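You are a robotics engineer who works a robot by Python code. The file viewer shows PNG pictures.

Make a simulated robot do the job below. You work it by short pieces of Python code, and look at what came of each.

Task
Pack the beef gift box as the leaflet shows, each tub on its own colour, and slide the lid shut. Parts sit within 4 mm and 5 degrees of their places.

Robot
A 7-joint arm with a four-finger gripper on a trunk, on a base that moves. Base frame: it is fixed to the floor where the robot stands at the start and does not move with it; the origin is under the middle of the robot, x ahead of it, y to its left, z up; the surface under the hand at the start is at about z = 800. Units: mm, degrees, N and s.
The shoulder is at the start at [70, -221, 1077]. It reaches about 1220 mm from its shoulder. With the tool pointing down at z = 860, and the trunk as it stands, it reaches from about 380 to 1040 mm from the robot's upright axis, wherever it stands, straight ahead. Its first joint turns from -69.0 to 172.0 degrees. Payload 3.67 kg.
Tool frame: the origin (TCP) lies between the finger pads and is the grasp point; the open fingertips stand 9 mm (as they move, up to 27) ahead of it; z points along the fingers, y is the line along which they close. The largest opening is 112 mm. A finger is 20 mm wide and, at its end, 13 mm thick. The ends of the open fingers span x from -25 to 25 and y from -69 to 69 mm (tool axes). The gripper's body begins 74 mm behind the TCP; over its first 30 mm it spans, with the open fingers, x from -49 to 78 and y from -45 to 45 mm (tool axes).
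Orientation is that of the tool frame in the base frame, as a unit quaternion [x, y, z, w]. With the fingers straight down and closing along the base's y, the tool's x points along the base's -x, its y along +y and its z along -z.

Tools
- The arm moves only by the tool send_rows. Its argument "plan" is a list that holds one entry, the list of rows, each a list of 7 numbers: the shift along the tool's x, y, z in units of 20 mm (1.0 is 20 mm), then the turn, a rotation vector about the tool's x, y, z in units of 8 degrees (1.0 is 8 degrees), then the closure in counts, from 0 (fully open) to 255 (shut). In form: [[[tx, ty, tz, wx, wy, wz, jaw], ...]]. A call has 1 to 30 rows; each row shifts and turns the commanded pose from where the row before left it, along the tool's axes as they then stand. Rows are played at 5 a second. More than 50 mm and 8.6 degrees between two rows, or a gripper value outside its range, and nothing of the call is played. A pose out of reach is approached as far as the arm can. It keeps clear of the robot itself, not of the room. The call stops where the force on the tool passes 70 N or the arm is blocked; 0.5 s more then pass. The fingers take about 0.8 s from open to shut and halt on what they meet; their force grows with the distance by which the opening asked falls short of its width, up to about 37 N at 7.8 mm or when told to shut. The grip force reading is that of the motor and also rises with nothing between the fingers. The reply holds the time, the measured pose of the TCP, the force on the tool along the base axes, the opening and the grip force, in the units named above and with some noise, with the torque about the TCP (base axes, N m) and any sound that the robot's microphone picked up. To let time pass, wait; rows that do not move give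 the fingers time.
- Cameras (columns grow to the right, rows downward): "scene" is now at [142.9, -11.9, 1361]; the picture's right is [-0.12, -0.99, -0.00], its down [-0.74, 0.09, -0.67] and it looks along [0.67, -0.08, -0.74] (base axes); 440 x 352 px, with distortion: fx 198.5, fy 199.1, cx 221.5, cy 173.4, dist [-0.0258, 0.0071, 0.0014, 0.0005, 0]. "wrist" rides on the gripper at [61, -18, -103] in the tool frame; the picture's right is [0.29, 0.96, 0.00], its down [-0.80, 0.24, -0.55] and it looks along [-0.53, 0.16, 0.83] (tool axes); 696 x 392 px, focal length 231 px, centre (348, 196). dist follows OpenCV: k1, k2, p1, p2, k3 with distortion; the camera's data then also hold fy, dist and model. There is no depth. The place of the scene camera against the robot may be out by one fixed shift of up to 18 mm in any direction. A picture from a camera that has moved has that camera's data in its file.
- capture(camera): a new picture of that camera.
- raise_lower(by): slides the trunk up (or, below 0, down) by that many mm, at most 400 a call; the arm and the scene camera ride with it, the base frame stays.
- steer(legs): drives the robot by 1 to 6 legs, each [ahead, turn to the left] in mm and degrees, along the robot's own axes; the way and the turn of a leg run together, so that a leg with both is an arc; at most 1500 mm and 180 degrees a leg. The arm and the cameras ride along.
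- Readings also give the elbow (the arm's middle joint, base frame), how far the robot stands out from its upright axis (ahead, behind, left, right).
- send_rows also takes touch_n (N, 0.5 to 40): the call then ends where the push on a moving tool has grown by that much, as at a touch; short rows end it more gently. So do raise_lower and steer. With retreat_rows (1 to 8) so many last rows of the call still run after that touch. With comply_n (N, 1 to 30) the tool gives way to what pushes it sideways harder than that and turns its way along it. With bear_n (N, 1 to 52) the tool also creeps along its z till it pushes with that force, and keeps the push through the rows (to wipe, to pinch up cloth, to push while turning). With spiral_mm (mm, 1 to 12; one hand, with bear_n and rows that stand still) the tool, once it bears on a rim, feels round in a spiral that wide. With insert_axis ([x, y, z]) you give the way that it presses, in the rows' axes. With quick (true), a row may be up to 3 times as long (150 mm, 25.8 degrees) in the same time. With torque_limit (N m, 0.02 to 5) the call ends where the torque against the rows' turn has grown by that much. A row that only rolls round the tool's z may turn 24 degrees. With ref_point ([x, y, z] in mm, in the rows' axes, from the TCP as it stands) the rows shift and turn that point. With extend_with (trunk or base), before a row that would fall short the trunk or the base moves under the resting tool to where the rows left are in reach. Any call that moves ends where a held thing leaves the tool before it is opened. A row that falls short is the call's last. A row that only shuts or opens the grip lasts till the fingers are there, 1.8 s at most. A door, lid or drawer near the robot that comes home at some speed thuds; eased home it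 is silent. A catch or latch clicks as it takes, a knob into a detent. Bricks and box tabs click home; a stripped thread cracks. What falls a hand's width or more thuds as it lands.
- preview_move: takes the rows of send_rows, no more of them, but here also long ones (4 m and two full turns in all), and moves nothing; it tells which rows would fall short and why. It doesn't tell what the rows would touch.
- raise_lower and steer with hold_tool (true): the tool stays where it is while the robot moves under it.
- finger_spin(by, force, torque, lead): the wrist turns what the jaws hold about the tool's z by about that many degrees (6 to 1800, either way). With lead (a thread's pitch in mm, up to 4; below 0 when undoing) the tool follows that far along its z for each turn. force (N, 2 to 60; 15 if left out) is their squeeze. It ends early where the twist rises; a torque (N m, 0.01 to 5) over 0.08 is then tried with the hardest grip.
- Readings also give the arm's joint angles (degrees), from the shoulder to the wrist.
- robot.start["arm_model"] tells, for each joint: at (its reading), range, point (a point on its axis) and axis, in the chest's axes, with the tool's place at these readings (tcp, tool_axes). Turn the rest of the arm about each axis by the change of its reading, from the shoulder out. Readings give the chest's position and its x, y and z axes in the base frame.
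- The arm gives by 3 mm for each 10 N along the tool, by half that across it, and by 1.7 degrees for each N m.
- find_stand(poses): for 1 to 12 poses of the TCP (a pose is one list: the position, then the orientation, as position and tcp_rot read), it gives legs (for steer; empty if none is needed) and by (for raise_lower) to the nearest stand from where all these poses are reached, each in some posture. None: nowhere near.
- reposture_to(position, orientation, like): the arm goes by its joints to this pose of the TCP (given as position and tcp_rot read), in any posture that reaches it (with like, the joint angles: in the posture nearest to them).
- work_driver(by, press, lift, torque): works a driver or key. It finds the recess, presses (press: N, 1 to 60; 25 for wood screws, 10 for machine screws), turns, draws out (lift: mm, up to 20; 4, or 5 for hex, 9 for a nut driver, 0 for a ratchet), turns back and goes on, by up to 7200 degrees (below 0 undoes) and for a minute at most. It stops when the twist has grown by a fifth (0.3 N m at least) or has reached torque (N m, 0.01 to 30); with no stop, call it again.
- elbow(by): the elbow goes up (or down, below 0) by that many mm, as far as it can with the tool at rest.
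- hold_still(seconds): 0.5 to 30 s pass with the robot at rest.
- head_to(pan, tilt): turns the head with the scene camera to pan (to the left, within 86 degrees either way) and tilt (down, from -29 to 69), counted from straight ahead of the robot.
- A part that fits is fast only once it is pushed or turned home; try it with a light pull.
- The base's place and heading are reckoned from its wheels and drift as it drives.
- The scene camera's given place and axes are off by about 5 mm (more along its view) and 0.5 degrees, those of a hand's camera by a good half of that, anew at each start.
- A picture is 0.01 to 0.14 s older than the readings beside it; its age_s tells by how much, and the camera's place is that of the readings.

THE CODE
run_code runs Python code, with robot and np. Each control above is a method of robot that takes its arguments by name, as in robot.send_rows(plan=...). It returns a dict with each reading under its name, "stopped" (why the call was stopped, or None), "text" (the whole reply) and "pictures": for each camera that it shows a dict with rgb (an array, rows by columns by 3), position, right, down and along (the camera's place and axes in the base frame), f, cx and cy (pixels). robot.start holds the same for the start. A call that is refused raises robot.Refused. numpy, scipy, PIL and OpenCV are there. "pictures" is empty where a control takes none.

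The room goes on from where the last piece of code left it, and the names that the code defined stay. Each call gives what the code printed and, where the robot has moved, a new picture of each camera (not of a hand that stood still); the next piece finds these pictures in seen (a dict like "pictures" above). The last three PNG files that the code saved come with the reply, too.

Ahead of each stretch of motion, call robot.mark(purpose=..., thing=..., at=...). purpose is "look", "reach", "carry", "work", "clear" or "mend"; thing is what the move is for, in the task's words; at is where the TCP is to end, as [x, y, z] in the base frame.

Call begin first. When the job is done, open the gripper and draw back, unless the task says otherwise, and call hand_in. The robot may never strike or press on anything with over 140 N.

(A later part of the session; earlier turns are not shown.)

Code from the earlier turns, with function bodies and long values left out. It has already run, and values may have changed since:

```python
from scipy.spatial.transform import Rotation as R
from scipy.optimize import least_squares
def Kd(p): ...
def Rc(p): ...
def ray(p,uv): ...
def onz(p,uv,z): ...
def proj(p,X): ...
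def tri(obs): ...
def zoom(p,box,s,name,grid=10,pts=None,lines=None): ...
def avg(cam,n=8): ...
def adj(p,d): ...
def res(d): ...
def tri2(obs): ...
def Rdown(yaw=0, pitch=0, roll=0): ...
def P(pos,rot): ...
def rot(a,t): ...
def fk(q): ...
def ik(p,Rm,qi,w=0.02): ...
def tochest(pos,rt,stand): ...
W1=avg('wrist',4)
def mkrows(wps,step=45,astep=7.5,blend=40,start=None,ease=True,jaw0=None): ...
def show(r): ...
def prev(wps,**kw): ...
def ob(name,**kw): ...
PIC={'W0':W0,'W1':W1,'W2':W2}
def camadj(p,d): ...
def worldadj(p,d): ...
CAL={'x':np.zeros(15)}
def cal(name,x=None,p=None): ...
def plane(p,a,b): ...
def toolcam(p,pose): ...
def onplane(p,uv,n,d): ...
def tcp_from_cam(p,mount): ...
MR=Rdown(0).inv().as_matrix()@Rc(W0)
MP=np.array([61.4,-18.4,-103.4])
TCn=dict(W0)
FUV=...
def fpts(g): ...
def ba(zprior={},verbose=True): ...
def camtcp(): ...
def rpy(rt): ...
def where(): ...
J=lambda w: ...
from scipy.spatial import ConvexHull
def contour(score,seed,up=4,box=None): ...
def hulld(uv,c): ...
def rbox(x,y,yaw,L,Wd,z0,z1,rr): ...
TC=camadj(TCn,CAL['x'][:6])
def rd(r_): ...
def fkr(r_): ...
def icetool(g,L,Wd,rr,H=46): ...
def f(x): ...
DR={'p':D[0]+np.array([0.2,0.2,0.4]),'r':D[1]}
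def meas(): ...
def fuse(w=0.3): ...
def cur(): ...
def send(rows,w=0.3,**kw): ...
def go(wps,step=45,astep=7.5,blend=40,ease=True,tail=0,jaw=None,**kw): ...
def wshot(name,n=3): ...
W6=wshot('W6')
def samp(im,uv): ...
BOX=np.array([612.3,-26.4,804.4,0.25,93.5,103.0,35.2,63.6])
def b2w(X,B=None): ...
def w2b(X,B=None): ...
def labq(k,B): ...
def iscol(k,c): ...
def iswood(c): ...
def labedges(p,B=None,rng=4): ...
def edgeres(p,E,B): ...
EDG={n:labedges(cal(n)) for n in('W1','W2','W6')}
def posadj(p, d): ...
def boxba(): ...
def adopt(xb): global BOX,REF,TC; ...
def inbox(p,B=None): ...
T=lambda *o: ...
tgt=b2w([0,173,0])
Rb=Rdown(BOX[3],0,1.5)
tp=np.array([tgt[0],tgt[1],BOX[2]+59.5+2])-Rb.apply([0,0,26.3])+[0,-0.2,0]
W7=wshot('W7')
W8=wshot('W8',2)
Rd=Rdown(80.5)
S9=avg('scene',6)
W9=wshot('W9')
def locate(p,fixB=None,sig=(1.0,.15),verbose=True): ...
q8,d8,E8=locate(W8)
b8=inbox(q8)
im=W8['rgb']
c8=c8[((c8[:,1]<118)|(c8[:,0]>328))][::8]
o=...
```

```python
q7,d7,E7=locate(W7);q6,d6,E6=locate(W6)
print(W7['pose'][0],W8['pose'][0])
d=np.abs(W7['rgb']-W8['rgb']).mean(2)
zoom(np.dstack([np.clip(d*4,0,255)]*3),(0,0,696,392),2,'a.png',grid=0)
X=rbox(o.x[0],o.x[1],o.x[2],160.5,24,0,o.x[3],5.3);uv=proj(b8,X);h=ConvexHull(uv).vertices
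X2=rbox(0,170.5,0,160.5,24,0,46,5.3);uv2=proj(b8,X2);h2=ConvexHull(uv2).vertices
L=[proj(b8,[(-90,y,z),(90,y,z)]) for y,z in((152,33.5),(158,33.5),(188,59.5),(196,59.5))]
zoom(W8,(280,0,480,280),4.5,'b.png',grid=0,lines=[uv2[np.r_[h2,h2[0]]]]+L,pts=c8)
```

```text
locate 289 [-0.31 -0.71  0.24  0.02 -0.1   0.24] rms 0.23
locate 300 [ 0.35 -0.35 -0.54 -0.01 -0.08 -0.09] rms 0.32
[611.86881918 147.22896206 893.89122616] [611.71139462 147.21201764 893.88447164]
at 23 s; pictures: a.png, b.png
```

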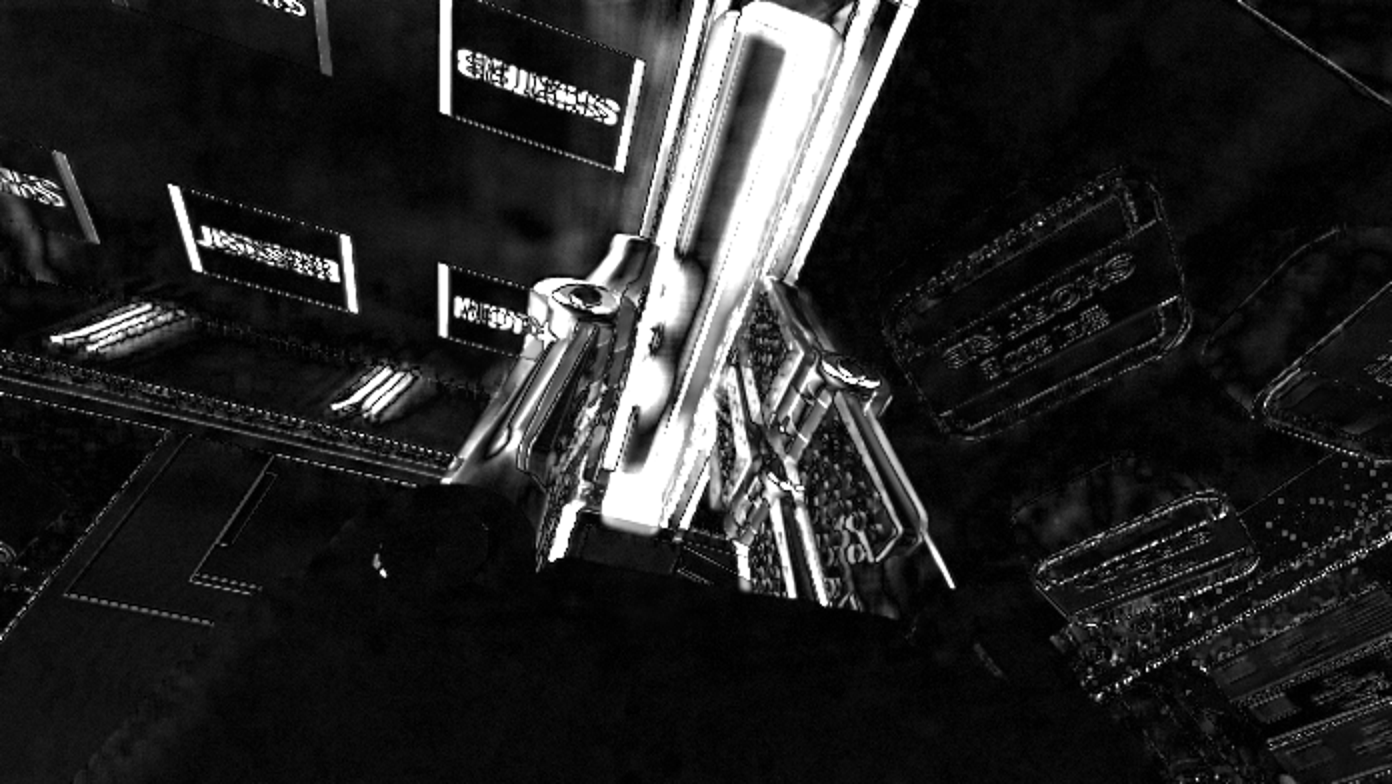

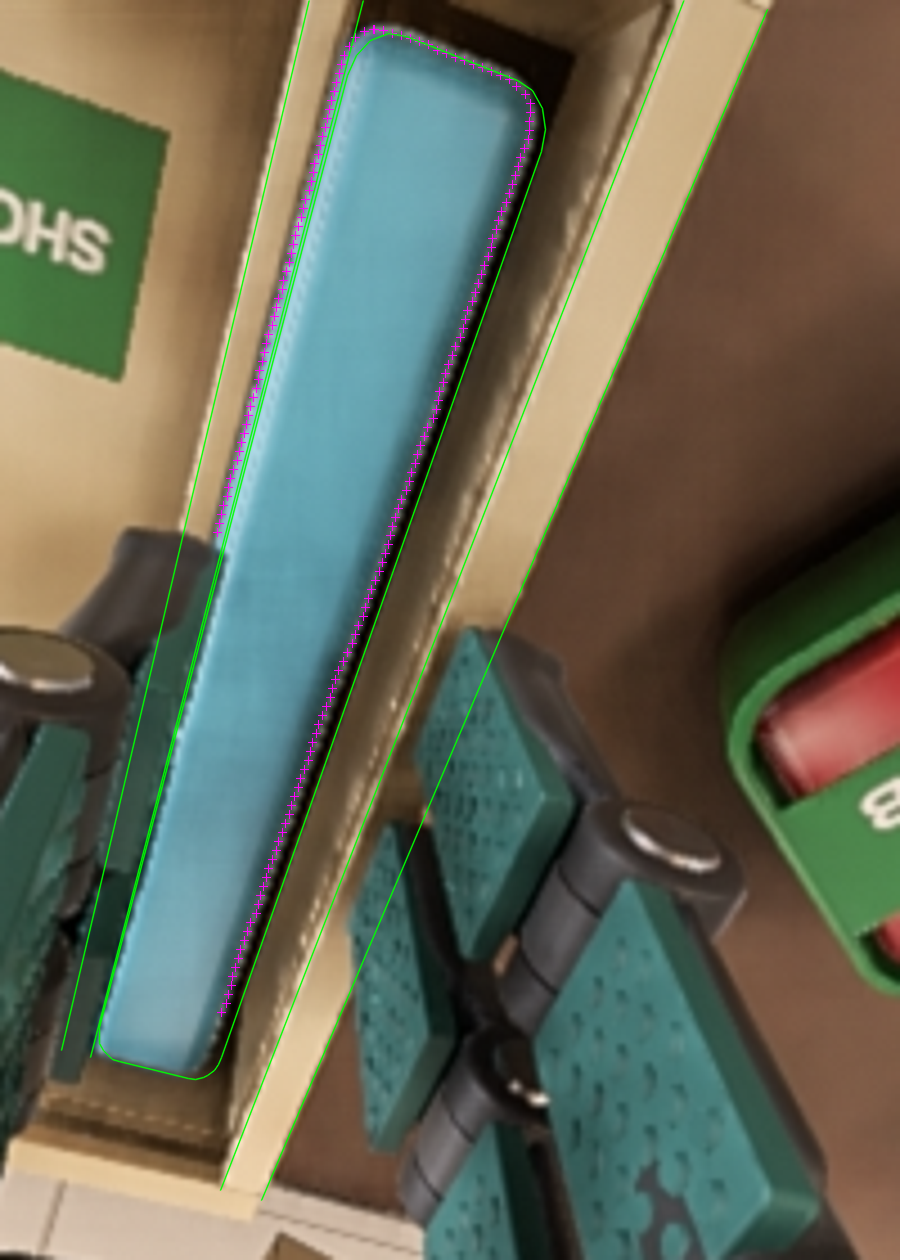

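```python
BOX0=BOX.copy();BOX[1]-=3.45
w9=cal('W9');w1=REF['W1'];w0=cal('W0')
T((w9,(321.7,219.1)),(w1,(282.6,110)),(w0,(407,239.5)))
T((w9,(387.4,5.1)),(w0,(328.6,210)))
T((w9,(346.5,265.2)),(w1,(332,123.2)))
T((w9,(348.5,133.2)),(w1,(229.5,53)))
T((w9,(345,144.4)),(w1,(236.5,58.5)))
for z in (840,842,844):
    X=onz(w9,[(383.3,3.8),(391.6,6.5),(345.3,132.5),(351.7,134),(341.7,143.5),(348,145.3),(319.2,218.4),(324.3,219.8)],z)
    m=(X[::2]+X[1::2])/2;d=m[3]-m[0]
    print(z,m.round(1).tolist(),'L',np.linalg.norm(d).round(1),'yaw',np.degrees(np.arctan2(d[1],d[0])).round(2),'t',np.linalg.norm(X[::2]-X[1::2],axis=1).round(1),'notch',np.linalg.norm(m[2]-m[1]).round(1),(m[0]+m[3])/2)
zoom(W1,(140,0,345,135),7,'a.png')
```

```text
[770.1, -302.2, 843.4] [[-0.6, -0.8], [0.8, -0.9], [0.1, 0.7]]
[740.2, -480.2, 843.3] [[-0.1, -4.3], [1.1, -0.0]]
[736.7, -234.9, 845.1] [[-1.1, 0.4], [0.3, -0.9]]
[754.5, -394.6, 846.1] [[-1.2, 0.5], [-0.0, -0.9]]
[755.4, -384.7, 844.7] [[-0.2, 0.1], [0.0, -0.2]]
840 [[739.2, -478.6, 840.0], [753.3, -393.1, 840.0], [755.2, -383.1, 840.0], [769.5, -298.4, 840.0]] L 182.8 yaw 80.45 t [5.6 5.5 5.6 5.6] notch 10.2 [ 754.37109886 -388.50113123  840.        ]
842 [[739.4, -478.4, 842.0], [753.4, -393.8, 842.0], [755.2, -383.8, 842.0], [769.5, -300.0, 842.0]] L 180.8 yaw 80.45 t [5.5 5.4 5.6 5.5] notch 10.1 [ 754.44854226 -389.19728253  842.        ]
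844 [[739.7, -478.1, 844.0], [753.5, -394.4, 844.0], [755.3, -384.6, 844.0], [769.4, -301.7, 844.0]] L 178.9 yaw 80.45 t [5.5 5.4 5.5 5.5] notch 10.0 [ 754.52598565 -389.89343383  844.        ]
at 23 s; pictures: a.png
```

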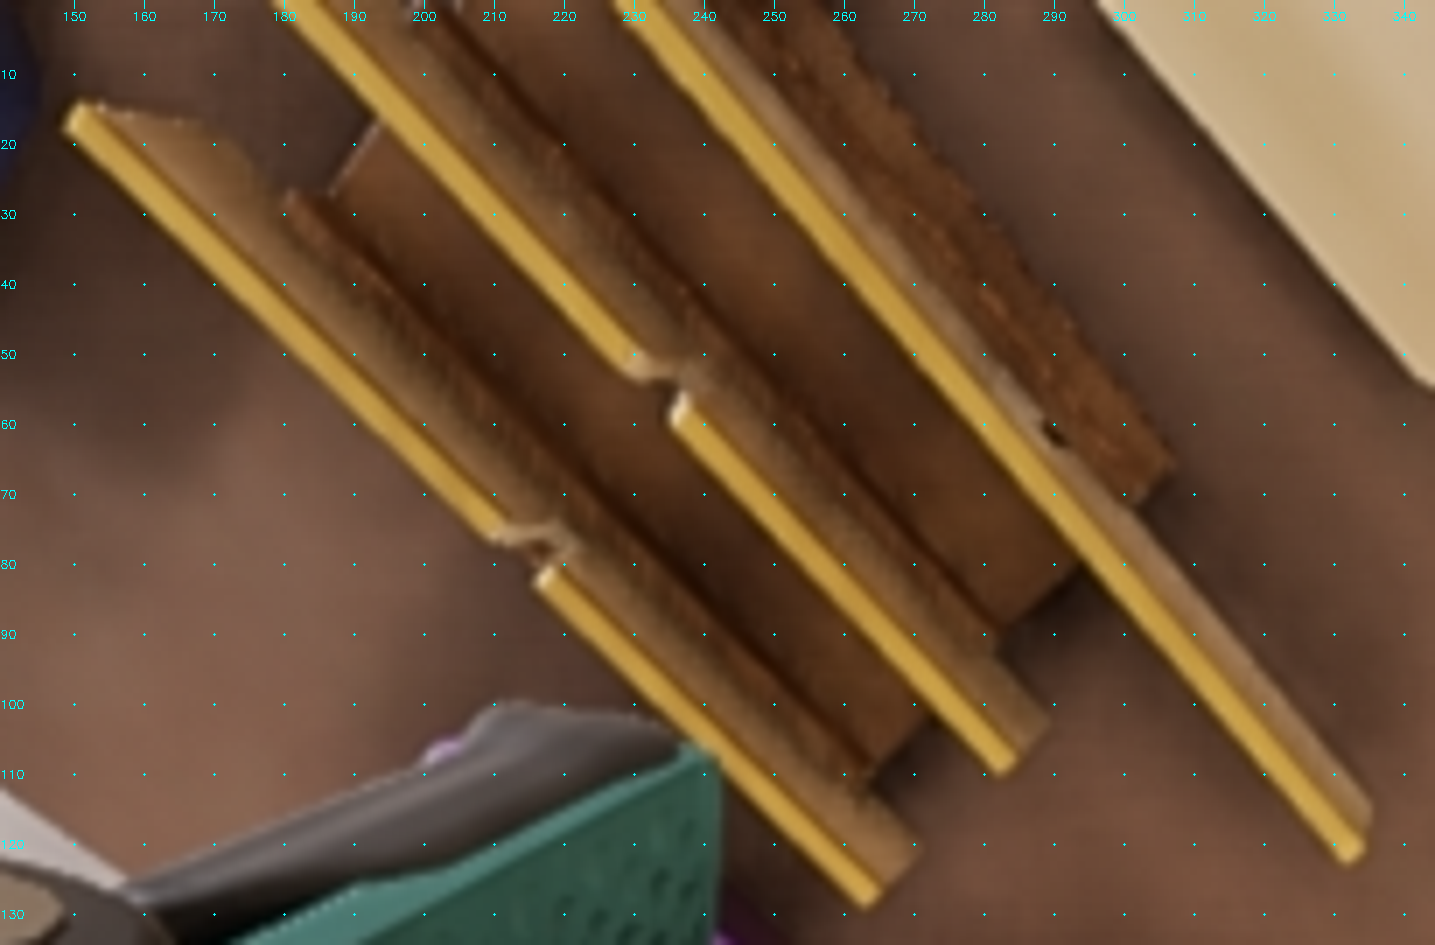

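```python
Rd=Rdown(80.45);g=np.array([754.6,-390.1,854.5])
robot.mark(purpose="reach",thing="short divider",at=list(map(float,g)))
r=go([(g+[0,0,35],Rd,J(22)),(g,Rd,J(18))],step=22)
W10=wshot('W10')
zoom(W10,(260,0,480,300),4,'a.png')
```

```text
t 24.3 pos [ 756.5 -389.6  853.2] rpy [-0.24 -0.1  80.67] F [-0.3, 0.4, -0.1] T [0.02, -0.01, 0.04] w 17.6 ff 0.1 q [159.9, 37.5, -30.9, 109.5, -31.8, -36.4, -74.0] stop None
    ["joints allow a turn about the tool's z of: [330.0, -110.0]"]
  est [ 755.  -390.1  854.3] [-0.05 -0.03 80.51]  meas-dead [ 1.3  0.  -0.5] [ 0.05 -0.18  0.2 ]
at 24 s; pictures: scene, wrist, a.png
```

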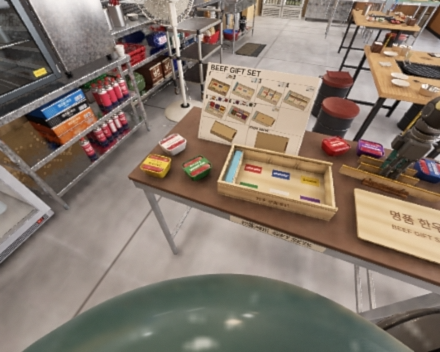

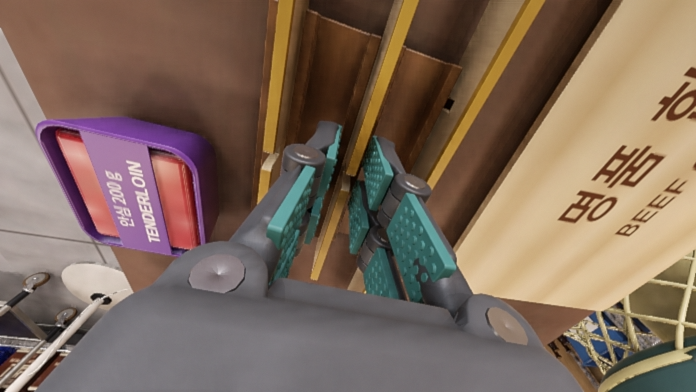

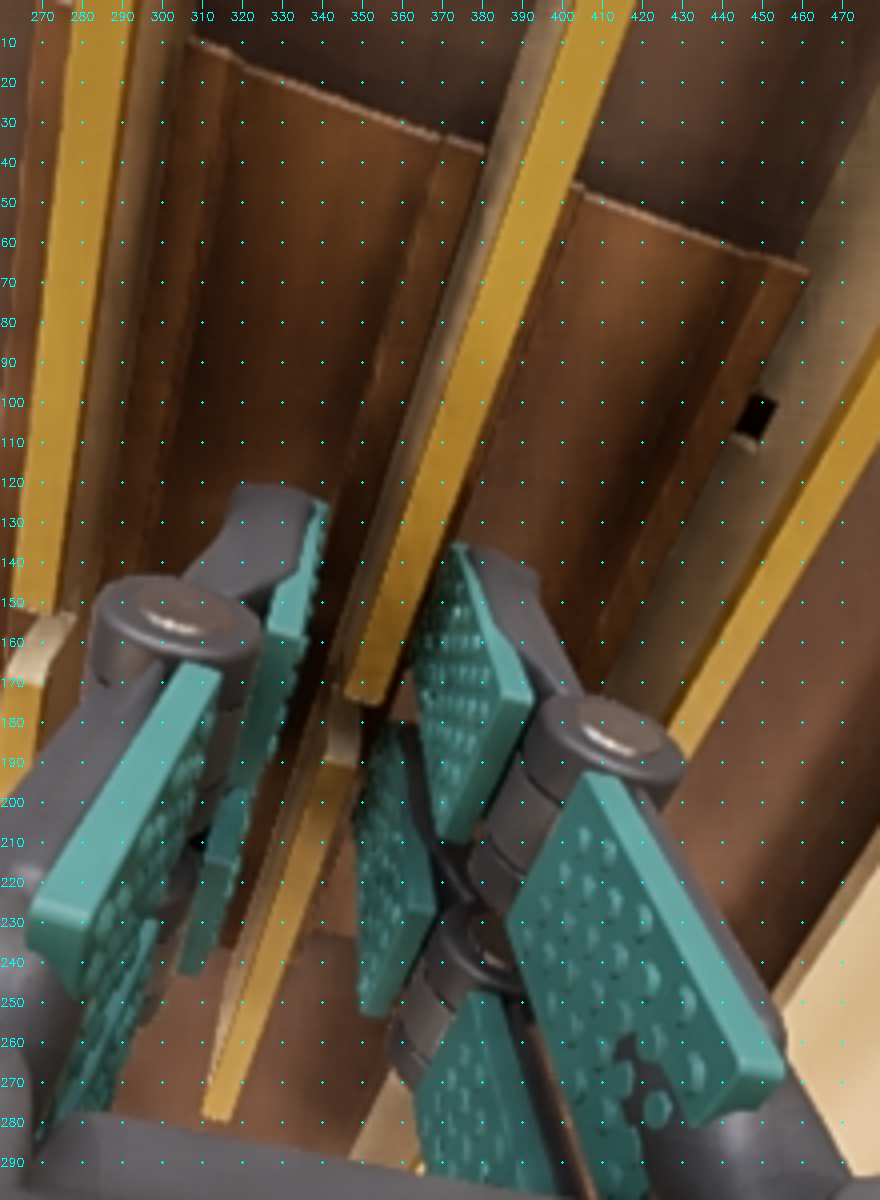

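```python
w10=cal('W10')
T((w9,(321.7,219.1)),(w10,(313.3,279)))
T((w9,(348.5,133.2)),(w10,(350.3,174.5)))
T((w9,(345,144.4)),(w10,(345,190)))
for z in (8,10,12):
    X=onz(TC,[(345.5,173.5),(355,175.5),(340.8,189),(349.2,191),(309.7,278.3),(317,279.7),(402.5,0),(418,0)],z)
    print(z,X.round(1).tolist())
uv=np.array([(341.5,125.5),(372,135),(356.5,180),(347.5,203)])
def f(g): return np.ravel(proj(TC,[(24.6,-g[0],g[1]),(24.6,g[2],g[1]),(-5,g[2],g[1]),(-24.6,g[2],g[1])])-uv)
o=least_squares(f,[9,25,9]);print(o.x,o.fun.round(1))
```

```text
[769.1, -302.7, 845.3] [[0.3, 0.0], [-0.4, -0.0]]
[753.1, -394.9, 845.2] [[0.5, -0.0], [-0.8, 0.0]]
[754.9, -385.7, 846.9] [[0.5, 0.0], [-0.8, -0.0]]
8 [[5.6, -1.3, 8.0], [5.9, 3.9, 8.0], [-4.6, -1.1, 8.0], [-4.5, 3.8, 8.0], [-86.9, -2.1, 8.0], [-87.0, 3.5, 8.0], [80.3, -1.5, 8.0], [82.0, 3.9, 8.0]]
10 [[4.6, -1.0, 10.0], [4.9, 4.3, 10.0], [-5.8, -0.8, 10.0], [-5.7, 4.2, 10.0], [-89.6, -1.8, 10.0], [-89.7, 3.9, 10.0], [80.7, -1.3, 10.0], [82.3, 4.3, 10.0]]
12 [[3.6, -0.8, 12.0], [3.9, 4.7, 12.0], [-7.0, -0.5, 12.0], [-6.9, 4.6, 12.0], [-92.3, -1.5, 12.0], [-92.4, 4.3, 12.0], [81.0, -1.0, 12.0], [82.7, 4.7, 12.0]]
[ 9.4480551  25.06364397  8.67915816] [-0.1  0.3  0.4  0.1 -0.2 -0.9 -0.1  0.4]
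at 24 s; pictures: none, as the robot has not moved
```

```python
r=send([[0,1.3/20,0,0,0,0,J(10)],[0]*6+[255]])
W11=wshot('W11',2)
p,rt=cur();Rb=Rdown(BOX[3]);t=b2w([0,51.5,0]);t[2]=918
robot.mark(purpose="carry",thing="short divider",at=[float(t[0]),float(t[1]),848])
r=go([(p+[0,0,25],rt),(p+[0,0,85],rt),((655,-140,945),Rdown(20)),(t,Rb)],step=42,blend=[10,40,80])
W12=wshot('W12')
zoom(W11,(260,0,480,300),3,'a.png')
zoom(W12,(0,0,696,392),2,'b.png',grid=0)
zoom(W12,(260,0,480,300),4,'c.png')
```

```text
t 24.9 pos [ 755.5 -389.5  853.5] rpy [-0.07 -0.09 80.67] F [1.0, -0.2, 0.6] T [-0.04, -0.01, 0.0] w 5.0 ff 35.2 q [160.0, 37.5, -31.0, 109.7, -31.8, -36.3, -74.0] stop None
    ["joints allow a turn about the tool's z of: [330.0, -110.0]"]
  est [ 754.  -389.9  854.3] [-0.08 -0.05 80.54]  meas-dead [ 0.9 -0.2 -0.1] [ 0.08 -0.1   0.11]
t 28.5 pos [616.2  22.9 914.8] rpy [0.   0.11 0.34] F [-0.1, 0.6, 0.8] T [0.0, -0.01, 0.0] w 5.0 ff 35.2 q [156.0, -10.7, -7.6, 128.2, 25.2, -31.4, -0.7] stop None
    ["joints allow a turn about the tool's z of: [20.0, -250.0]"]
  est [613.8  22.  917.1] [-0.01  0.02  0.41]  meas-dead [ 2.5  0.8 -2.9] [-0.04  0.07 -0.05]
at 29 s; pictures: scene, wrist, a.png, b.png, c.png
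```

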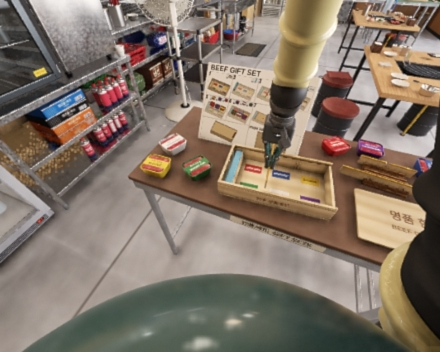

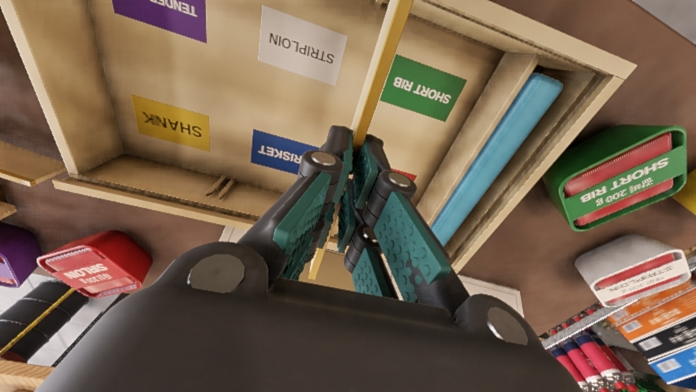

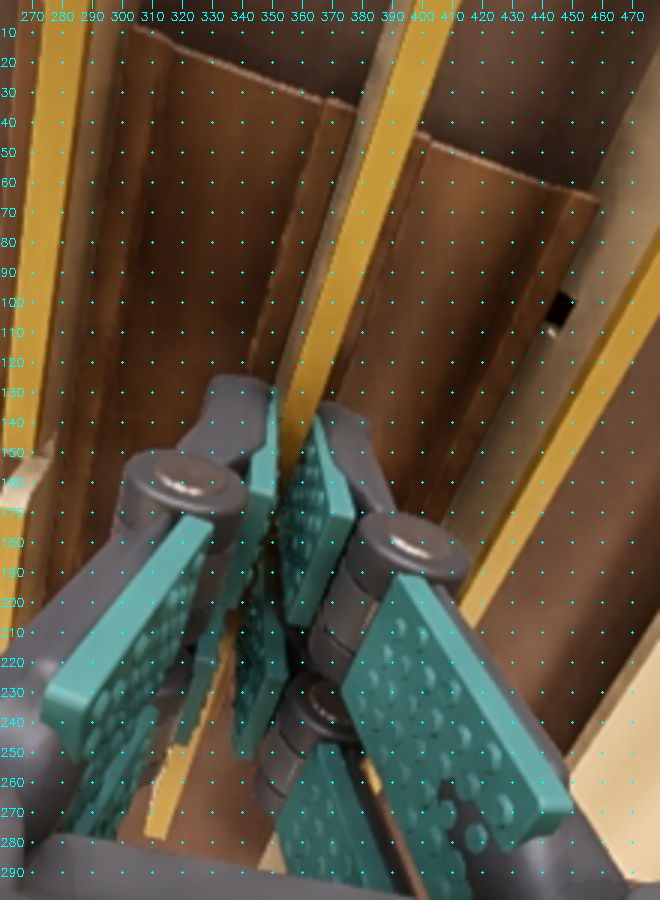

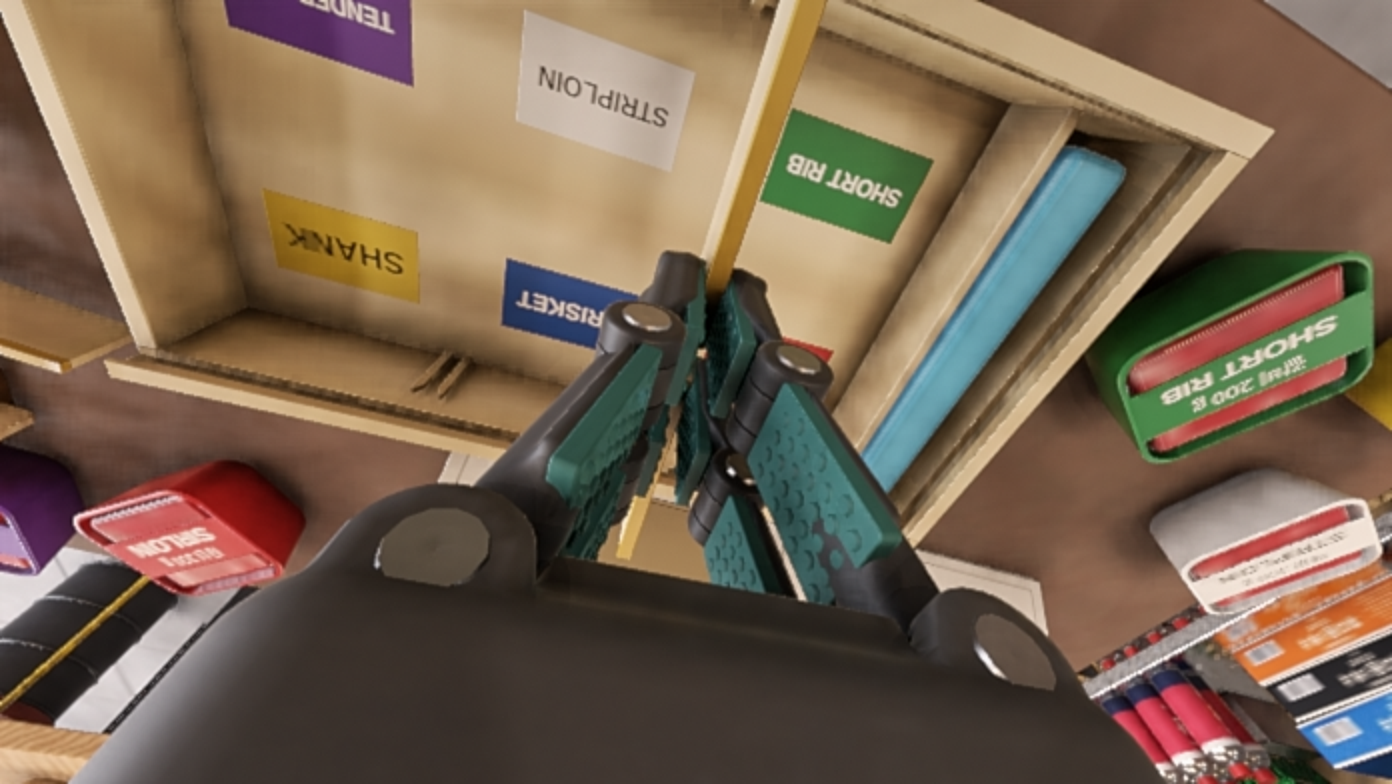

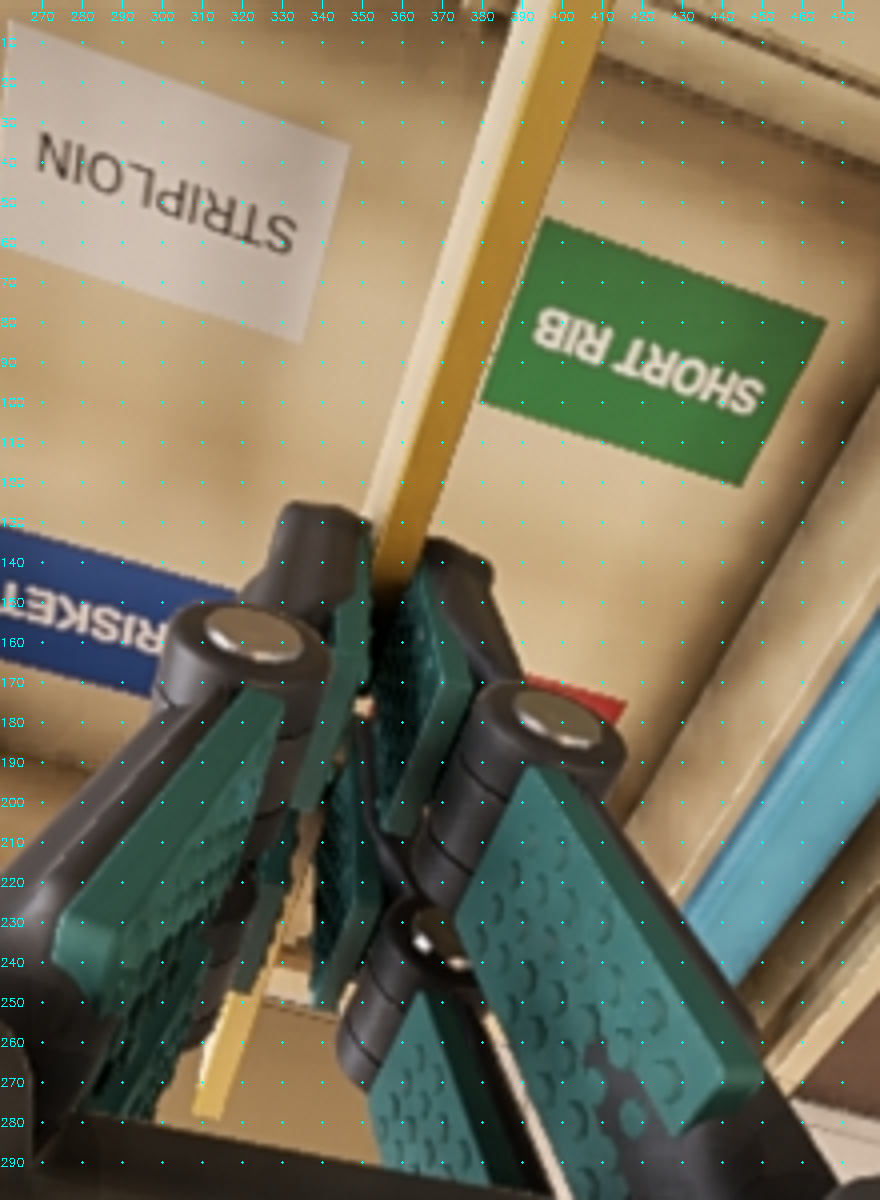

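```python
def setpose(p):
    pp,rt=cur();p['position']=pp+rt.apply(MP);p['right'],p['down'],p['along']=(rt.as_matrix()@MR).T;p['pose']=(pp,rt)
def relocate(p,update=True):
    global BOX
    B=BOX.copy()
    for it in range(2):
        E=labedges(camadj(p,CAL['x'][:6]) if it==0 else q,B,rng=6 if it==0 else 3)
        def f(x):
            Bx=BOX.copy();Bx[[0,1,3]]+=x[:3];d=np.r_[0,0,x[3],x[4],x[5],0]
            return np.r_[edgeres(camadj(posadj(p,d),CAL['x'][:6]),E,Bx)/.6,x[:2]/5,x[2]/1.5,x[3]/1.,x[4:]/.15]
        o=least_squares(f,np.zeros(6),loss='soft_l1',f_scale=1.5);x=o.x
        B=BOX.copy();B[[0,1,3]]+=x[:3];d=np.r_[0,0,x[3],x[4],x[5],0];q=camadj(posadj(p,d),CAL['x'][:6])
    print('relocate n',len(E),'dbox',x[:3].round(2),'dtool z,rx,ry',x[3:].round(2),'rms',(o.fun[:-6].std()*.6).round(2),'box',B[:4].round(2))
    if update:
        BOX=B;DR['p']=DR['p']+d[:3];DR['r']=R.from_rotvec(np.radians(d[3:]))*DR['r']
        print('  tool in box',w2b(DR['p']).round(1),(rpy(DR['r'])-[0,0,BOX[3]]).round(2))
    return inbox(q,B)
fuse(1.0);setpose(W12);b12=relocate(W12)
zoom(W12,(190,160,260,210),14,'a.png',grid=5,lines=[proj(b12,[(90,y,0),(90,y,34)]) for y in(-55,-48)]+[proj(b12,[(90,-150,0),(90,0,0)])])
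X2=rbox(0,170,0,160.5,24,0,46,5.3);uv2=proj(b12,X2);h2=ConvexHull(uv2).vertices
zoom(W12,(400,30,640,290),5,'b.png',lines=[uv2[np.r_[h2,h2[0]]]]+[proj(b12,[(-90,y,z),(90,y,z)]) for y,z in((152,0),(152,33.5),(157,33.5),(188,59.5),(196,59.5))])
for z in (8,9,10): print(onz(TC,[(307.4,278.2),(314.5,279.6),(398.5,0),(414,0)],z).round(1).tolist())
print(onplane(TC,[(388,0),(350.5,126)],(0,1,0),-2.5).round(1))
```

```text
est [615.6  22.6 915.1] [-0.04  0.07  0.37]  meas-dead [ 1.8  0.6 -2. ] [-0.03  0.05 -0.03]
relocate n 386 dbox [ 0.47  0.68 -0.1 ] dtool z,rx,ry [ 0.63 -0.44 -0.14] rms 0.23 box [613.9  -29.02 806.1    0.32]
  tool in box [  1.9  51.6 109.6] [-0.48 -0.07  0.06]
[[-87.3, -3.7, 8.0], [-87.4, 1.7, 8.0], [79.9, -2.9, 8.0], [81.6, 2.5, 8.0]]
[[-88.7, -3.6, 9.0], [-88.8, 1.9, 9.0], [80.1, -2.8, 9.0], [81.7, 2.7, 9.0]]
[[-90.0, -3.5, 10.0], [-90.1, 2.0, 10.0], [80.2, -2.7, 10.0], [81.9, 2.9, 10.0]]
[[85.7 -2.5 53.1]
 [19.6 -2.5 47.5]]
at 29 s; pictures: a.png, b.png
```

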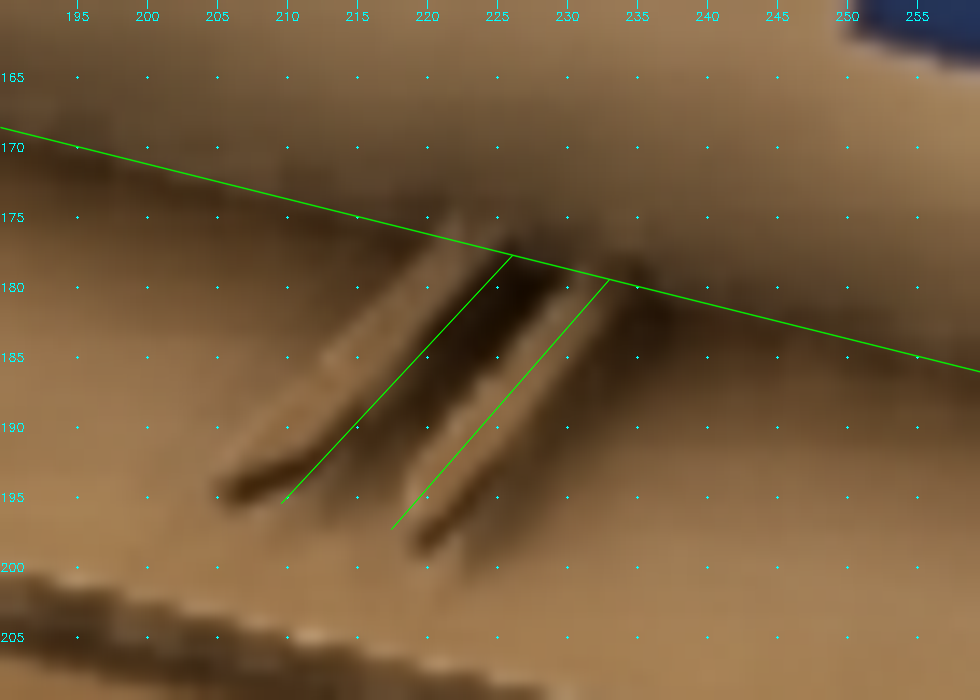

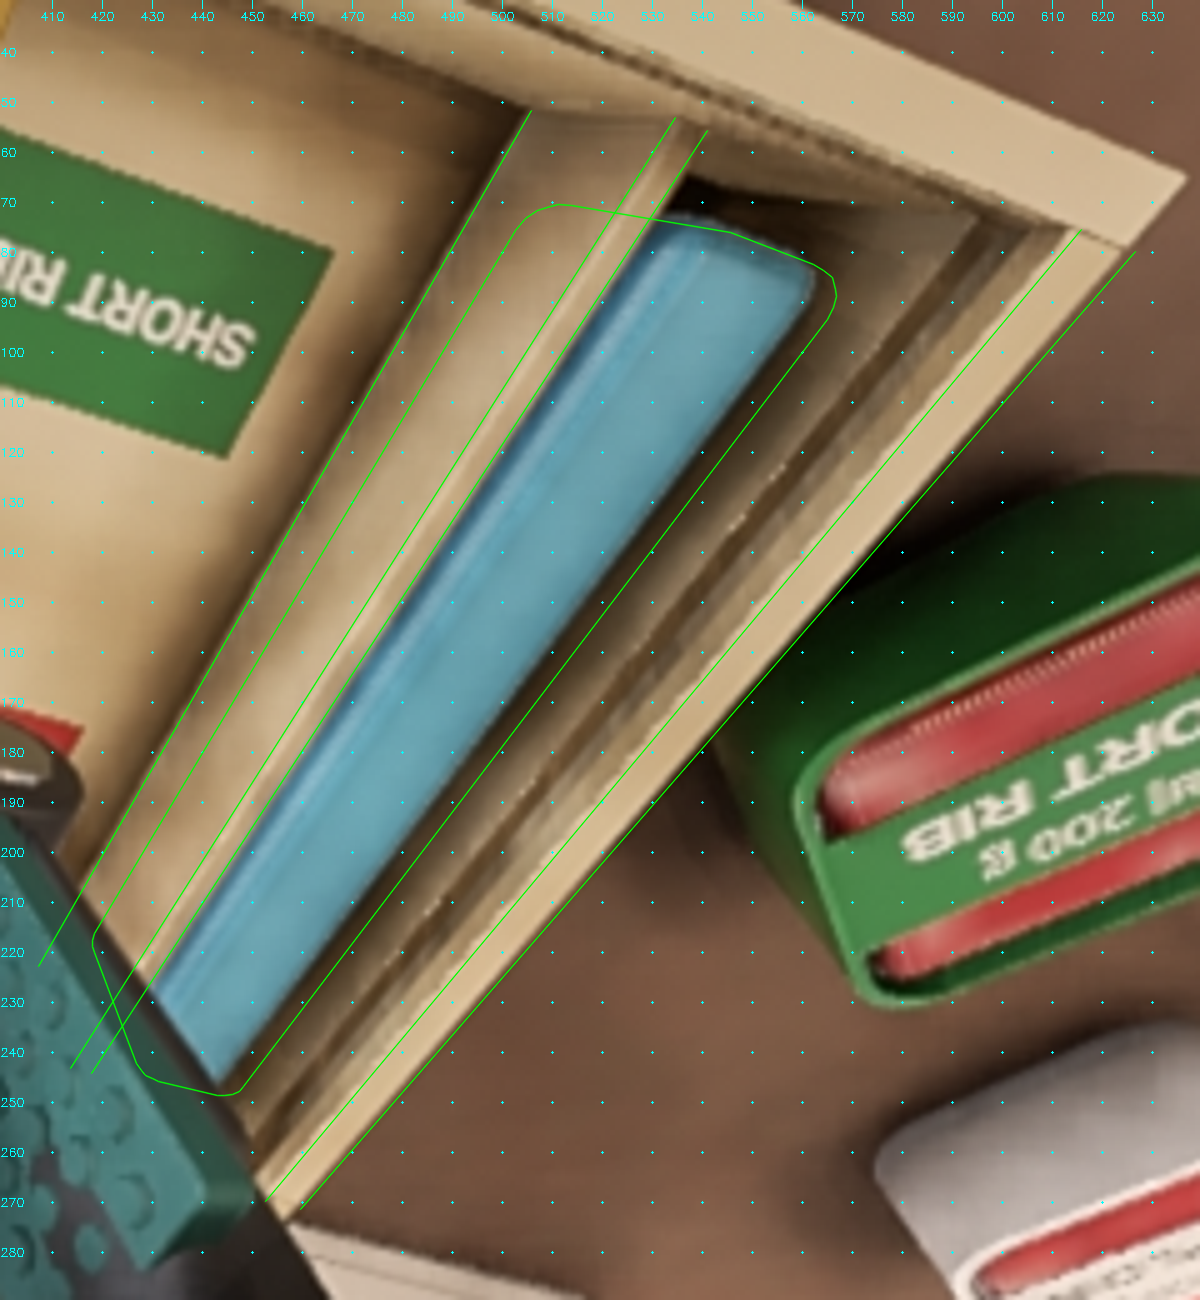

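```python
EP={'W1':0,'W2':0,'W6':0,'W7':0,'W8':1,'W12':1}
EDG['W7']=E7;EDG['W8']=E8;EDG['W12']=labedges(b12,np.r_[0,0,0,0,BOX[4:]],rng=3)
BOXE={0:BOX0.copy(),1:BOX.copy()}
def boxba():
    ns=list(EDG);ne=len(BOXE);k=16+3*ne
    def BB(x,e): return np.r_[x[16+3*e:18+3*e],x[0],x[18+3*e],x[1:5]]
    def rs(x):
        r=[]
        for i,n in enumerate(ns):
            d=x[k+6*i:k+6+6*i];r+=list(edgeres(camadj(posadj(PIC[n],d),x[5:11]),EDG[n],BB(x,EP[n]))/.6);r+=list(d[:3]/.6)+list(d[3:]/.12)
        e=proj(camadj(TCn,x[5:11]),fpts(x[11:16]))-FUV
        r+=list(np.ravel(e)/.6)+[(x[11]-24.7)/.7,(x[12]-5)/.7,(x[13]-8.5)/1,(x[14]-56)/.5]+list(x[5:8]/2)+list(x[8:11]/.25)
        return np.array(r)
    x0=np.r_[BOX[2],BOX[4:],CAL['x'][:6],CAL['x'][15:20],np.concatenate([BOXE[e][[0,1,3]] for e in range(ne)]),np.zeros(6*len(ns))]
    o=least_squares(rs,x0,loss='soft_l1',f_scale=1.5,max_nfev=15);x=o.x
    sd=np.sqrt(np.diag(np.linalg.inv(o.jac.T@o.jac)))
    print('box',x[:5].round(2),sd[:5].round(2));print('cam',x[5:11].round(2),sd[5:11].round(2),x[11:16].round(1));print(x[16:k].round(2))
    for i,n in enumerate(ns):
        d=x[k+6*i:k+6+6*i];print(n,len(EDG[n]),d.round(2),'rms',edgeres(camadj(posadj(PIC[n],d),x[5:11]),EDG[n],BB(x,EP[n])).std().round(2))
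    global TC,REF
    CAL['x'][:6]=x[5:11];CAL['x'][15:20]=x[11:16];TC=camadj(TCn,x[5:11])
    for e in range(ne): BOXE[e]=BB(x,e)
    REF={n:camadj(posadj(PIC[n],x[k+6*i:k+6+6*i]),x[5:11]) for i,n in enumerate(ns)}
    print('cam in tool',TC['position'].round(1))
    return x
import time;t0=time.time();xb=boxba();print(time.time()-t0)
BOX=BOXE[1].copy()
DR['p'],DR['r']=W12['pose'][0].copy(),W12['pose'][1]
b12=relocate(W12)
for z in (8,9,10): print(onz(TC,[(307.4,278.2),(314.5,279.6),(398.5,0),(414,0)],z).round(1).tolist())
```

```text
box [805.73  92.72 102.88  35.64  63.52] [1.25 0.19 0.2  0.08 0.13]
cam [ 1.85 -0.78  1.    0.07 -0.15 -0.14] [0.24 0.56 1.17 0.09 0.08 0.08] [ 24.6   5.    8.2  56.1 -36.6]
[613.7  -26.09   0.39 613.66 -29.09   0.25]
W1 163 [-0.01 -0.02  0.01  0.01  0.02  0.08] rms 0.18
W2 296 [-0.51  0.54  0.39 -0.18 -0.03 -0.05] rms 0.28
W6 298 [ 0.53 -0.08 -0.7   0.02 -0.05 -0.14] rms 0.16
W7 289 [-0.01 -0.39  0.01  0.03 -0.03  0.18] rms 0.22
W8 273 [ 0.24  0.06 -0.26  0.02 -0.02  0.11] rms 0.15
W12 386 [-0.24 -0.06  0.48 -0.4  -0.06 -0.08] rms 0.23
cam in tool [  62.   -16.7 -102.1]
9.87270188331604
relocate n 386 dbox [0.34 0.05 0.08] dtool z,rx,ry [ 0.48 -0.4  -0.07] rms 0.23 box [614.   -29.04 805.73   0.34]
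  tool in box [  1.9  51.7 109.9] [-0.45 -0.    0.04]
[[-87.5, -3.7, 8.0], [-87.5, 1.7, 8.0], [79.9, -3.0, 8.0], [81.5, 2.4, 8.0]]
[[-88.8, -3.6, 9.0], [-88.9, 1.9, 9.0], [80.0, -2.9, 9.0], [81.7, 2.6, 9.0]]
[[-90.2, -3.5, 10.0], [-90.3, 2.1, 10.0], [80.2, -2.7, 10.0], [81.8, 2.8, 10.0]]
at 29 s; pictures: none, as the robot has not moved
```

```python
Rb=Rdown(BOX[3]+0.25)
P_=lambda z,y=51.9,x=0:b2w([x,y,z])
rows=mkrows([(P_(108),Rb)],step=4,ease=False)
rows+=mkrows([(P_(54),Rb)],step=4.5,ease=False,start=(P_(108),Rb))
rows+=mkrows([(P_(41),Rb)],step=1.3,ease=False,start=(P_(54),Rb))
print(len(rows))
r=send(rows,touch_n=4);print(w2b(DR['p']).round(1))
W13=wshot('W13');b13=relocate(W13)
zoom(W13,(0,0,696,392),2,'a.png',grid=0)
```

```text
23
t 33.5 pos [614.2  23.4 851.4] rpy [ 0.69 -0.12  0.46] F [-0.3, -0.5, 1.2] T [0.02, 0.06, -0.01] w 5.0 ff 34.5 q [149.5, -7.4, -5.8, 129.1, 26.5, -22.7, -2.0] stop stopped in row 22: the force on the tool changed by as much as was asked; the commanded pose now lies on the row's line, as far along as the tool got
    ["joints allow a turn about the tool's z of: [30.0, -260.0]", "stopped in row 22: the force on the tool changed by as much as was asked; the commanded pose now lies on the row's line, as far along as the tool got"]
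  est [613.5  23.  851.9] [ 0.67 -0.12  0.4 ]  meas-dead [-0.2  0.2  5.2] [ 0.67 -0.12 -0.18]
[-0.2 52.1 46.2]
relocate n 452 dbox [-0.03  0.15 -0.03] dtool z,rx,ry [ 0.13 -0.29  0.04] rms 0.24 box [613.97 -28.89 805.73   0.31]
  tool in box [-0.2 51.9 46.3] [ 0.38 -0.08  0.09]
at 33 s; pictures: scene, wrist, a.png
```

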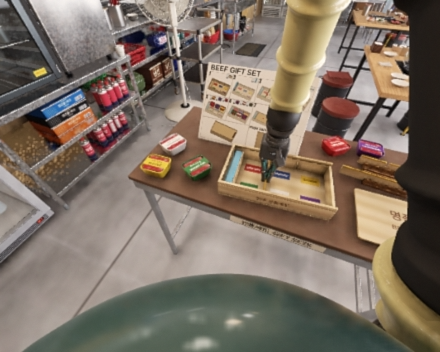

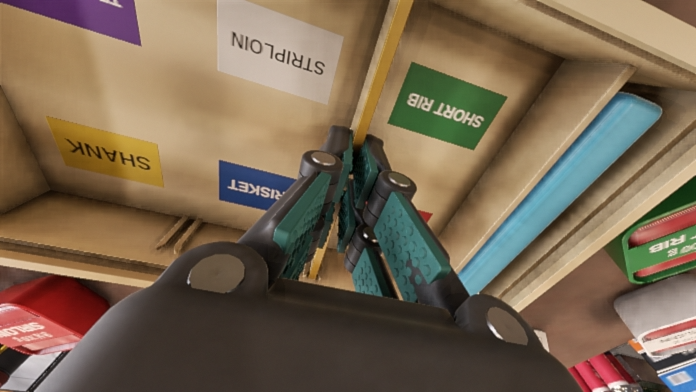

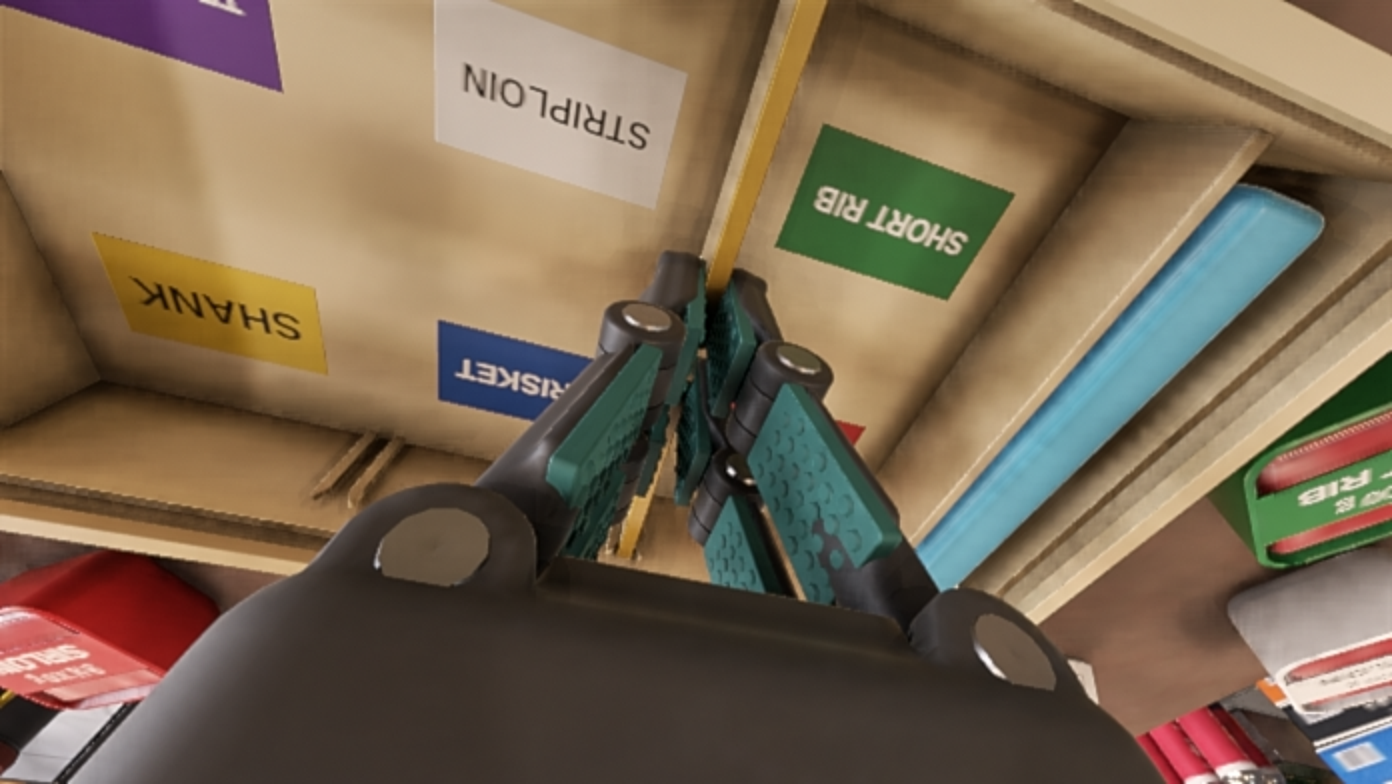

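```python
w9=cal('W9');w10=cal('W10')
print(onz(w9,[(294.7,117),(291.7,128.6),(313.5,0)],845).round(1),onz(w10,[(268.5,152.5),(265.5,170),(285.5,0)],845).round(1))
robot.mark(purpose="clear",thing="short divider",at=[613,23,915])
r=send([[0]*6+[J(16)]])
p,rt=cur();Rd=Rdown(80.45)
robot.mark(purpose="reach",thing="short divider",at=[798.8,-397.6,854])
r=go([(p+[0,0,20],rt),(p+[0,-5,85],rt,J(20)),((700,-210,950),Rdown(55)),((798.8,-397.6,905),Rd)],step=45,blend=[8,35,100],w=1.0)
W14=wshot('W14')
zoom(W14,(0,0,696,392),2,'a.png',grid=0)
zoom(W14,(280,0,440,260),5,'b.png')
```

```text
[[ 797.  -402.1  845. ]
 [ 799.4 -392.6  845. ]
 [ 785.6 -474.5  845. ]] [[ 796.2 -402.1  845. ]
 [ 798.4 -391.7  845. ]
 [ 786.1 -464.3  845. ]]
t 34.0 pos [614.3  23.3 851.2] rpy [ 0.69 -0.12  0.46] F [0.0, -0.8, -0.5] T [0.02, 0.0, 0.01] w 16.1 ff 0.3 q [149.5, -7.3, -5.8, 129.1, 26.4, -22.7, -2.0] stop None
    ['mean force: [0.1, 0.0, 0.35]', "joints allow a turn about the tool's z of: [30.0, -260.0]"]
  est [613.5  23.  851.9] [ 0.47 -0.09  0.41]  meas-dead [ 0.1 -0.2 -0.3] [ 0.31 -0.02  0.01]
t 37.8 pos [ 799.  -395.8  903. ] rpy [ 0.26 -0.22 80.59] F [0.3, -0.5, -0.2] T [-0.02, 0.01, 0.02] w 20.1 ff 0.0 q [160.2, 36.8, -28.8, 102.5, -28.0, -44.4, -77.4] stop None
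    ["joints allow a turn about the tool's z of: [320.0, -110.0]"]
  est [ 798.8 -396.3  904. ] [ 0.29 -0.23 80.61]  meas-dead [-0.   1.3 -1. ] [0.27 0.25 0.16]
at 38 s; pictures: scene, wrist, a.png, b.png
```

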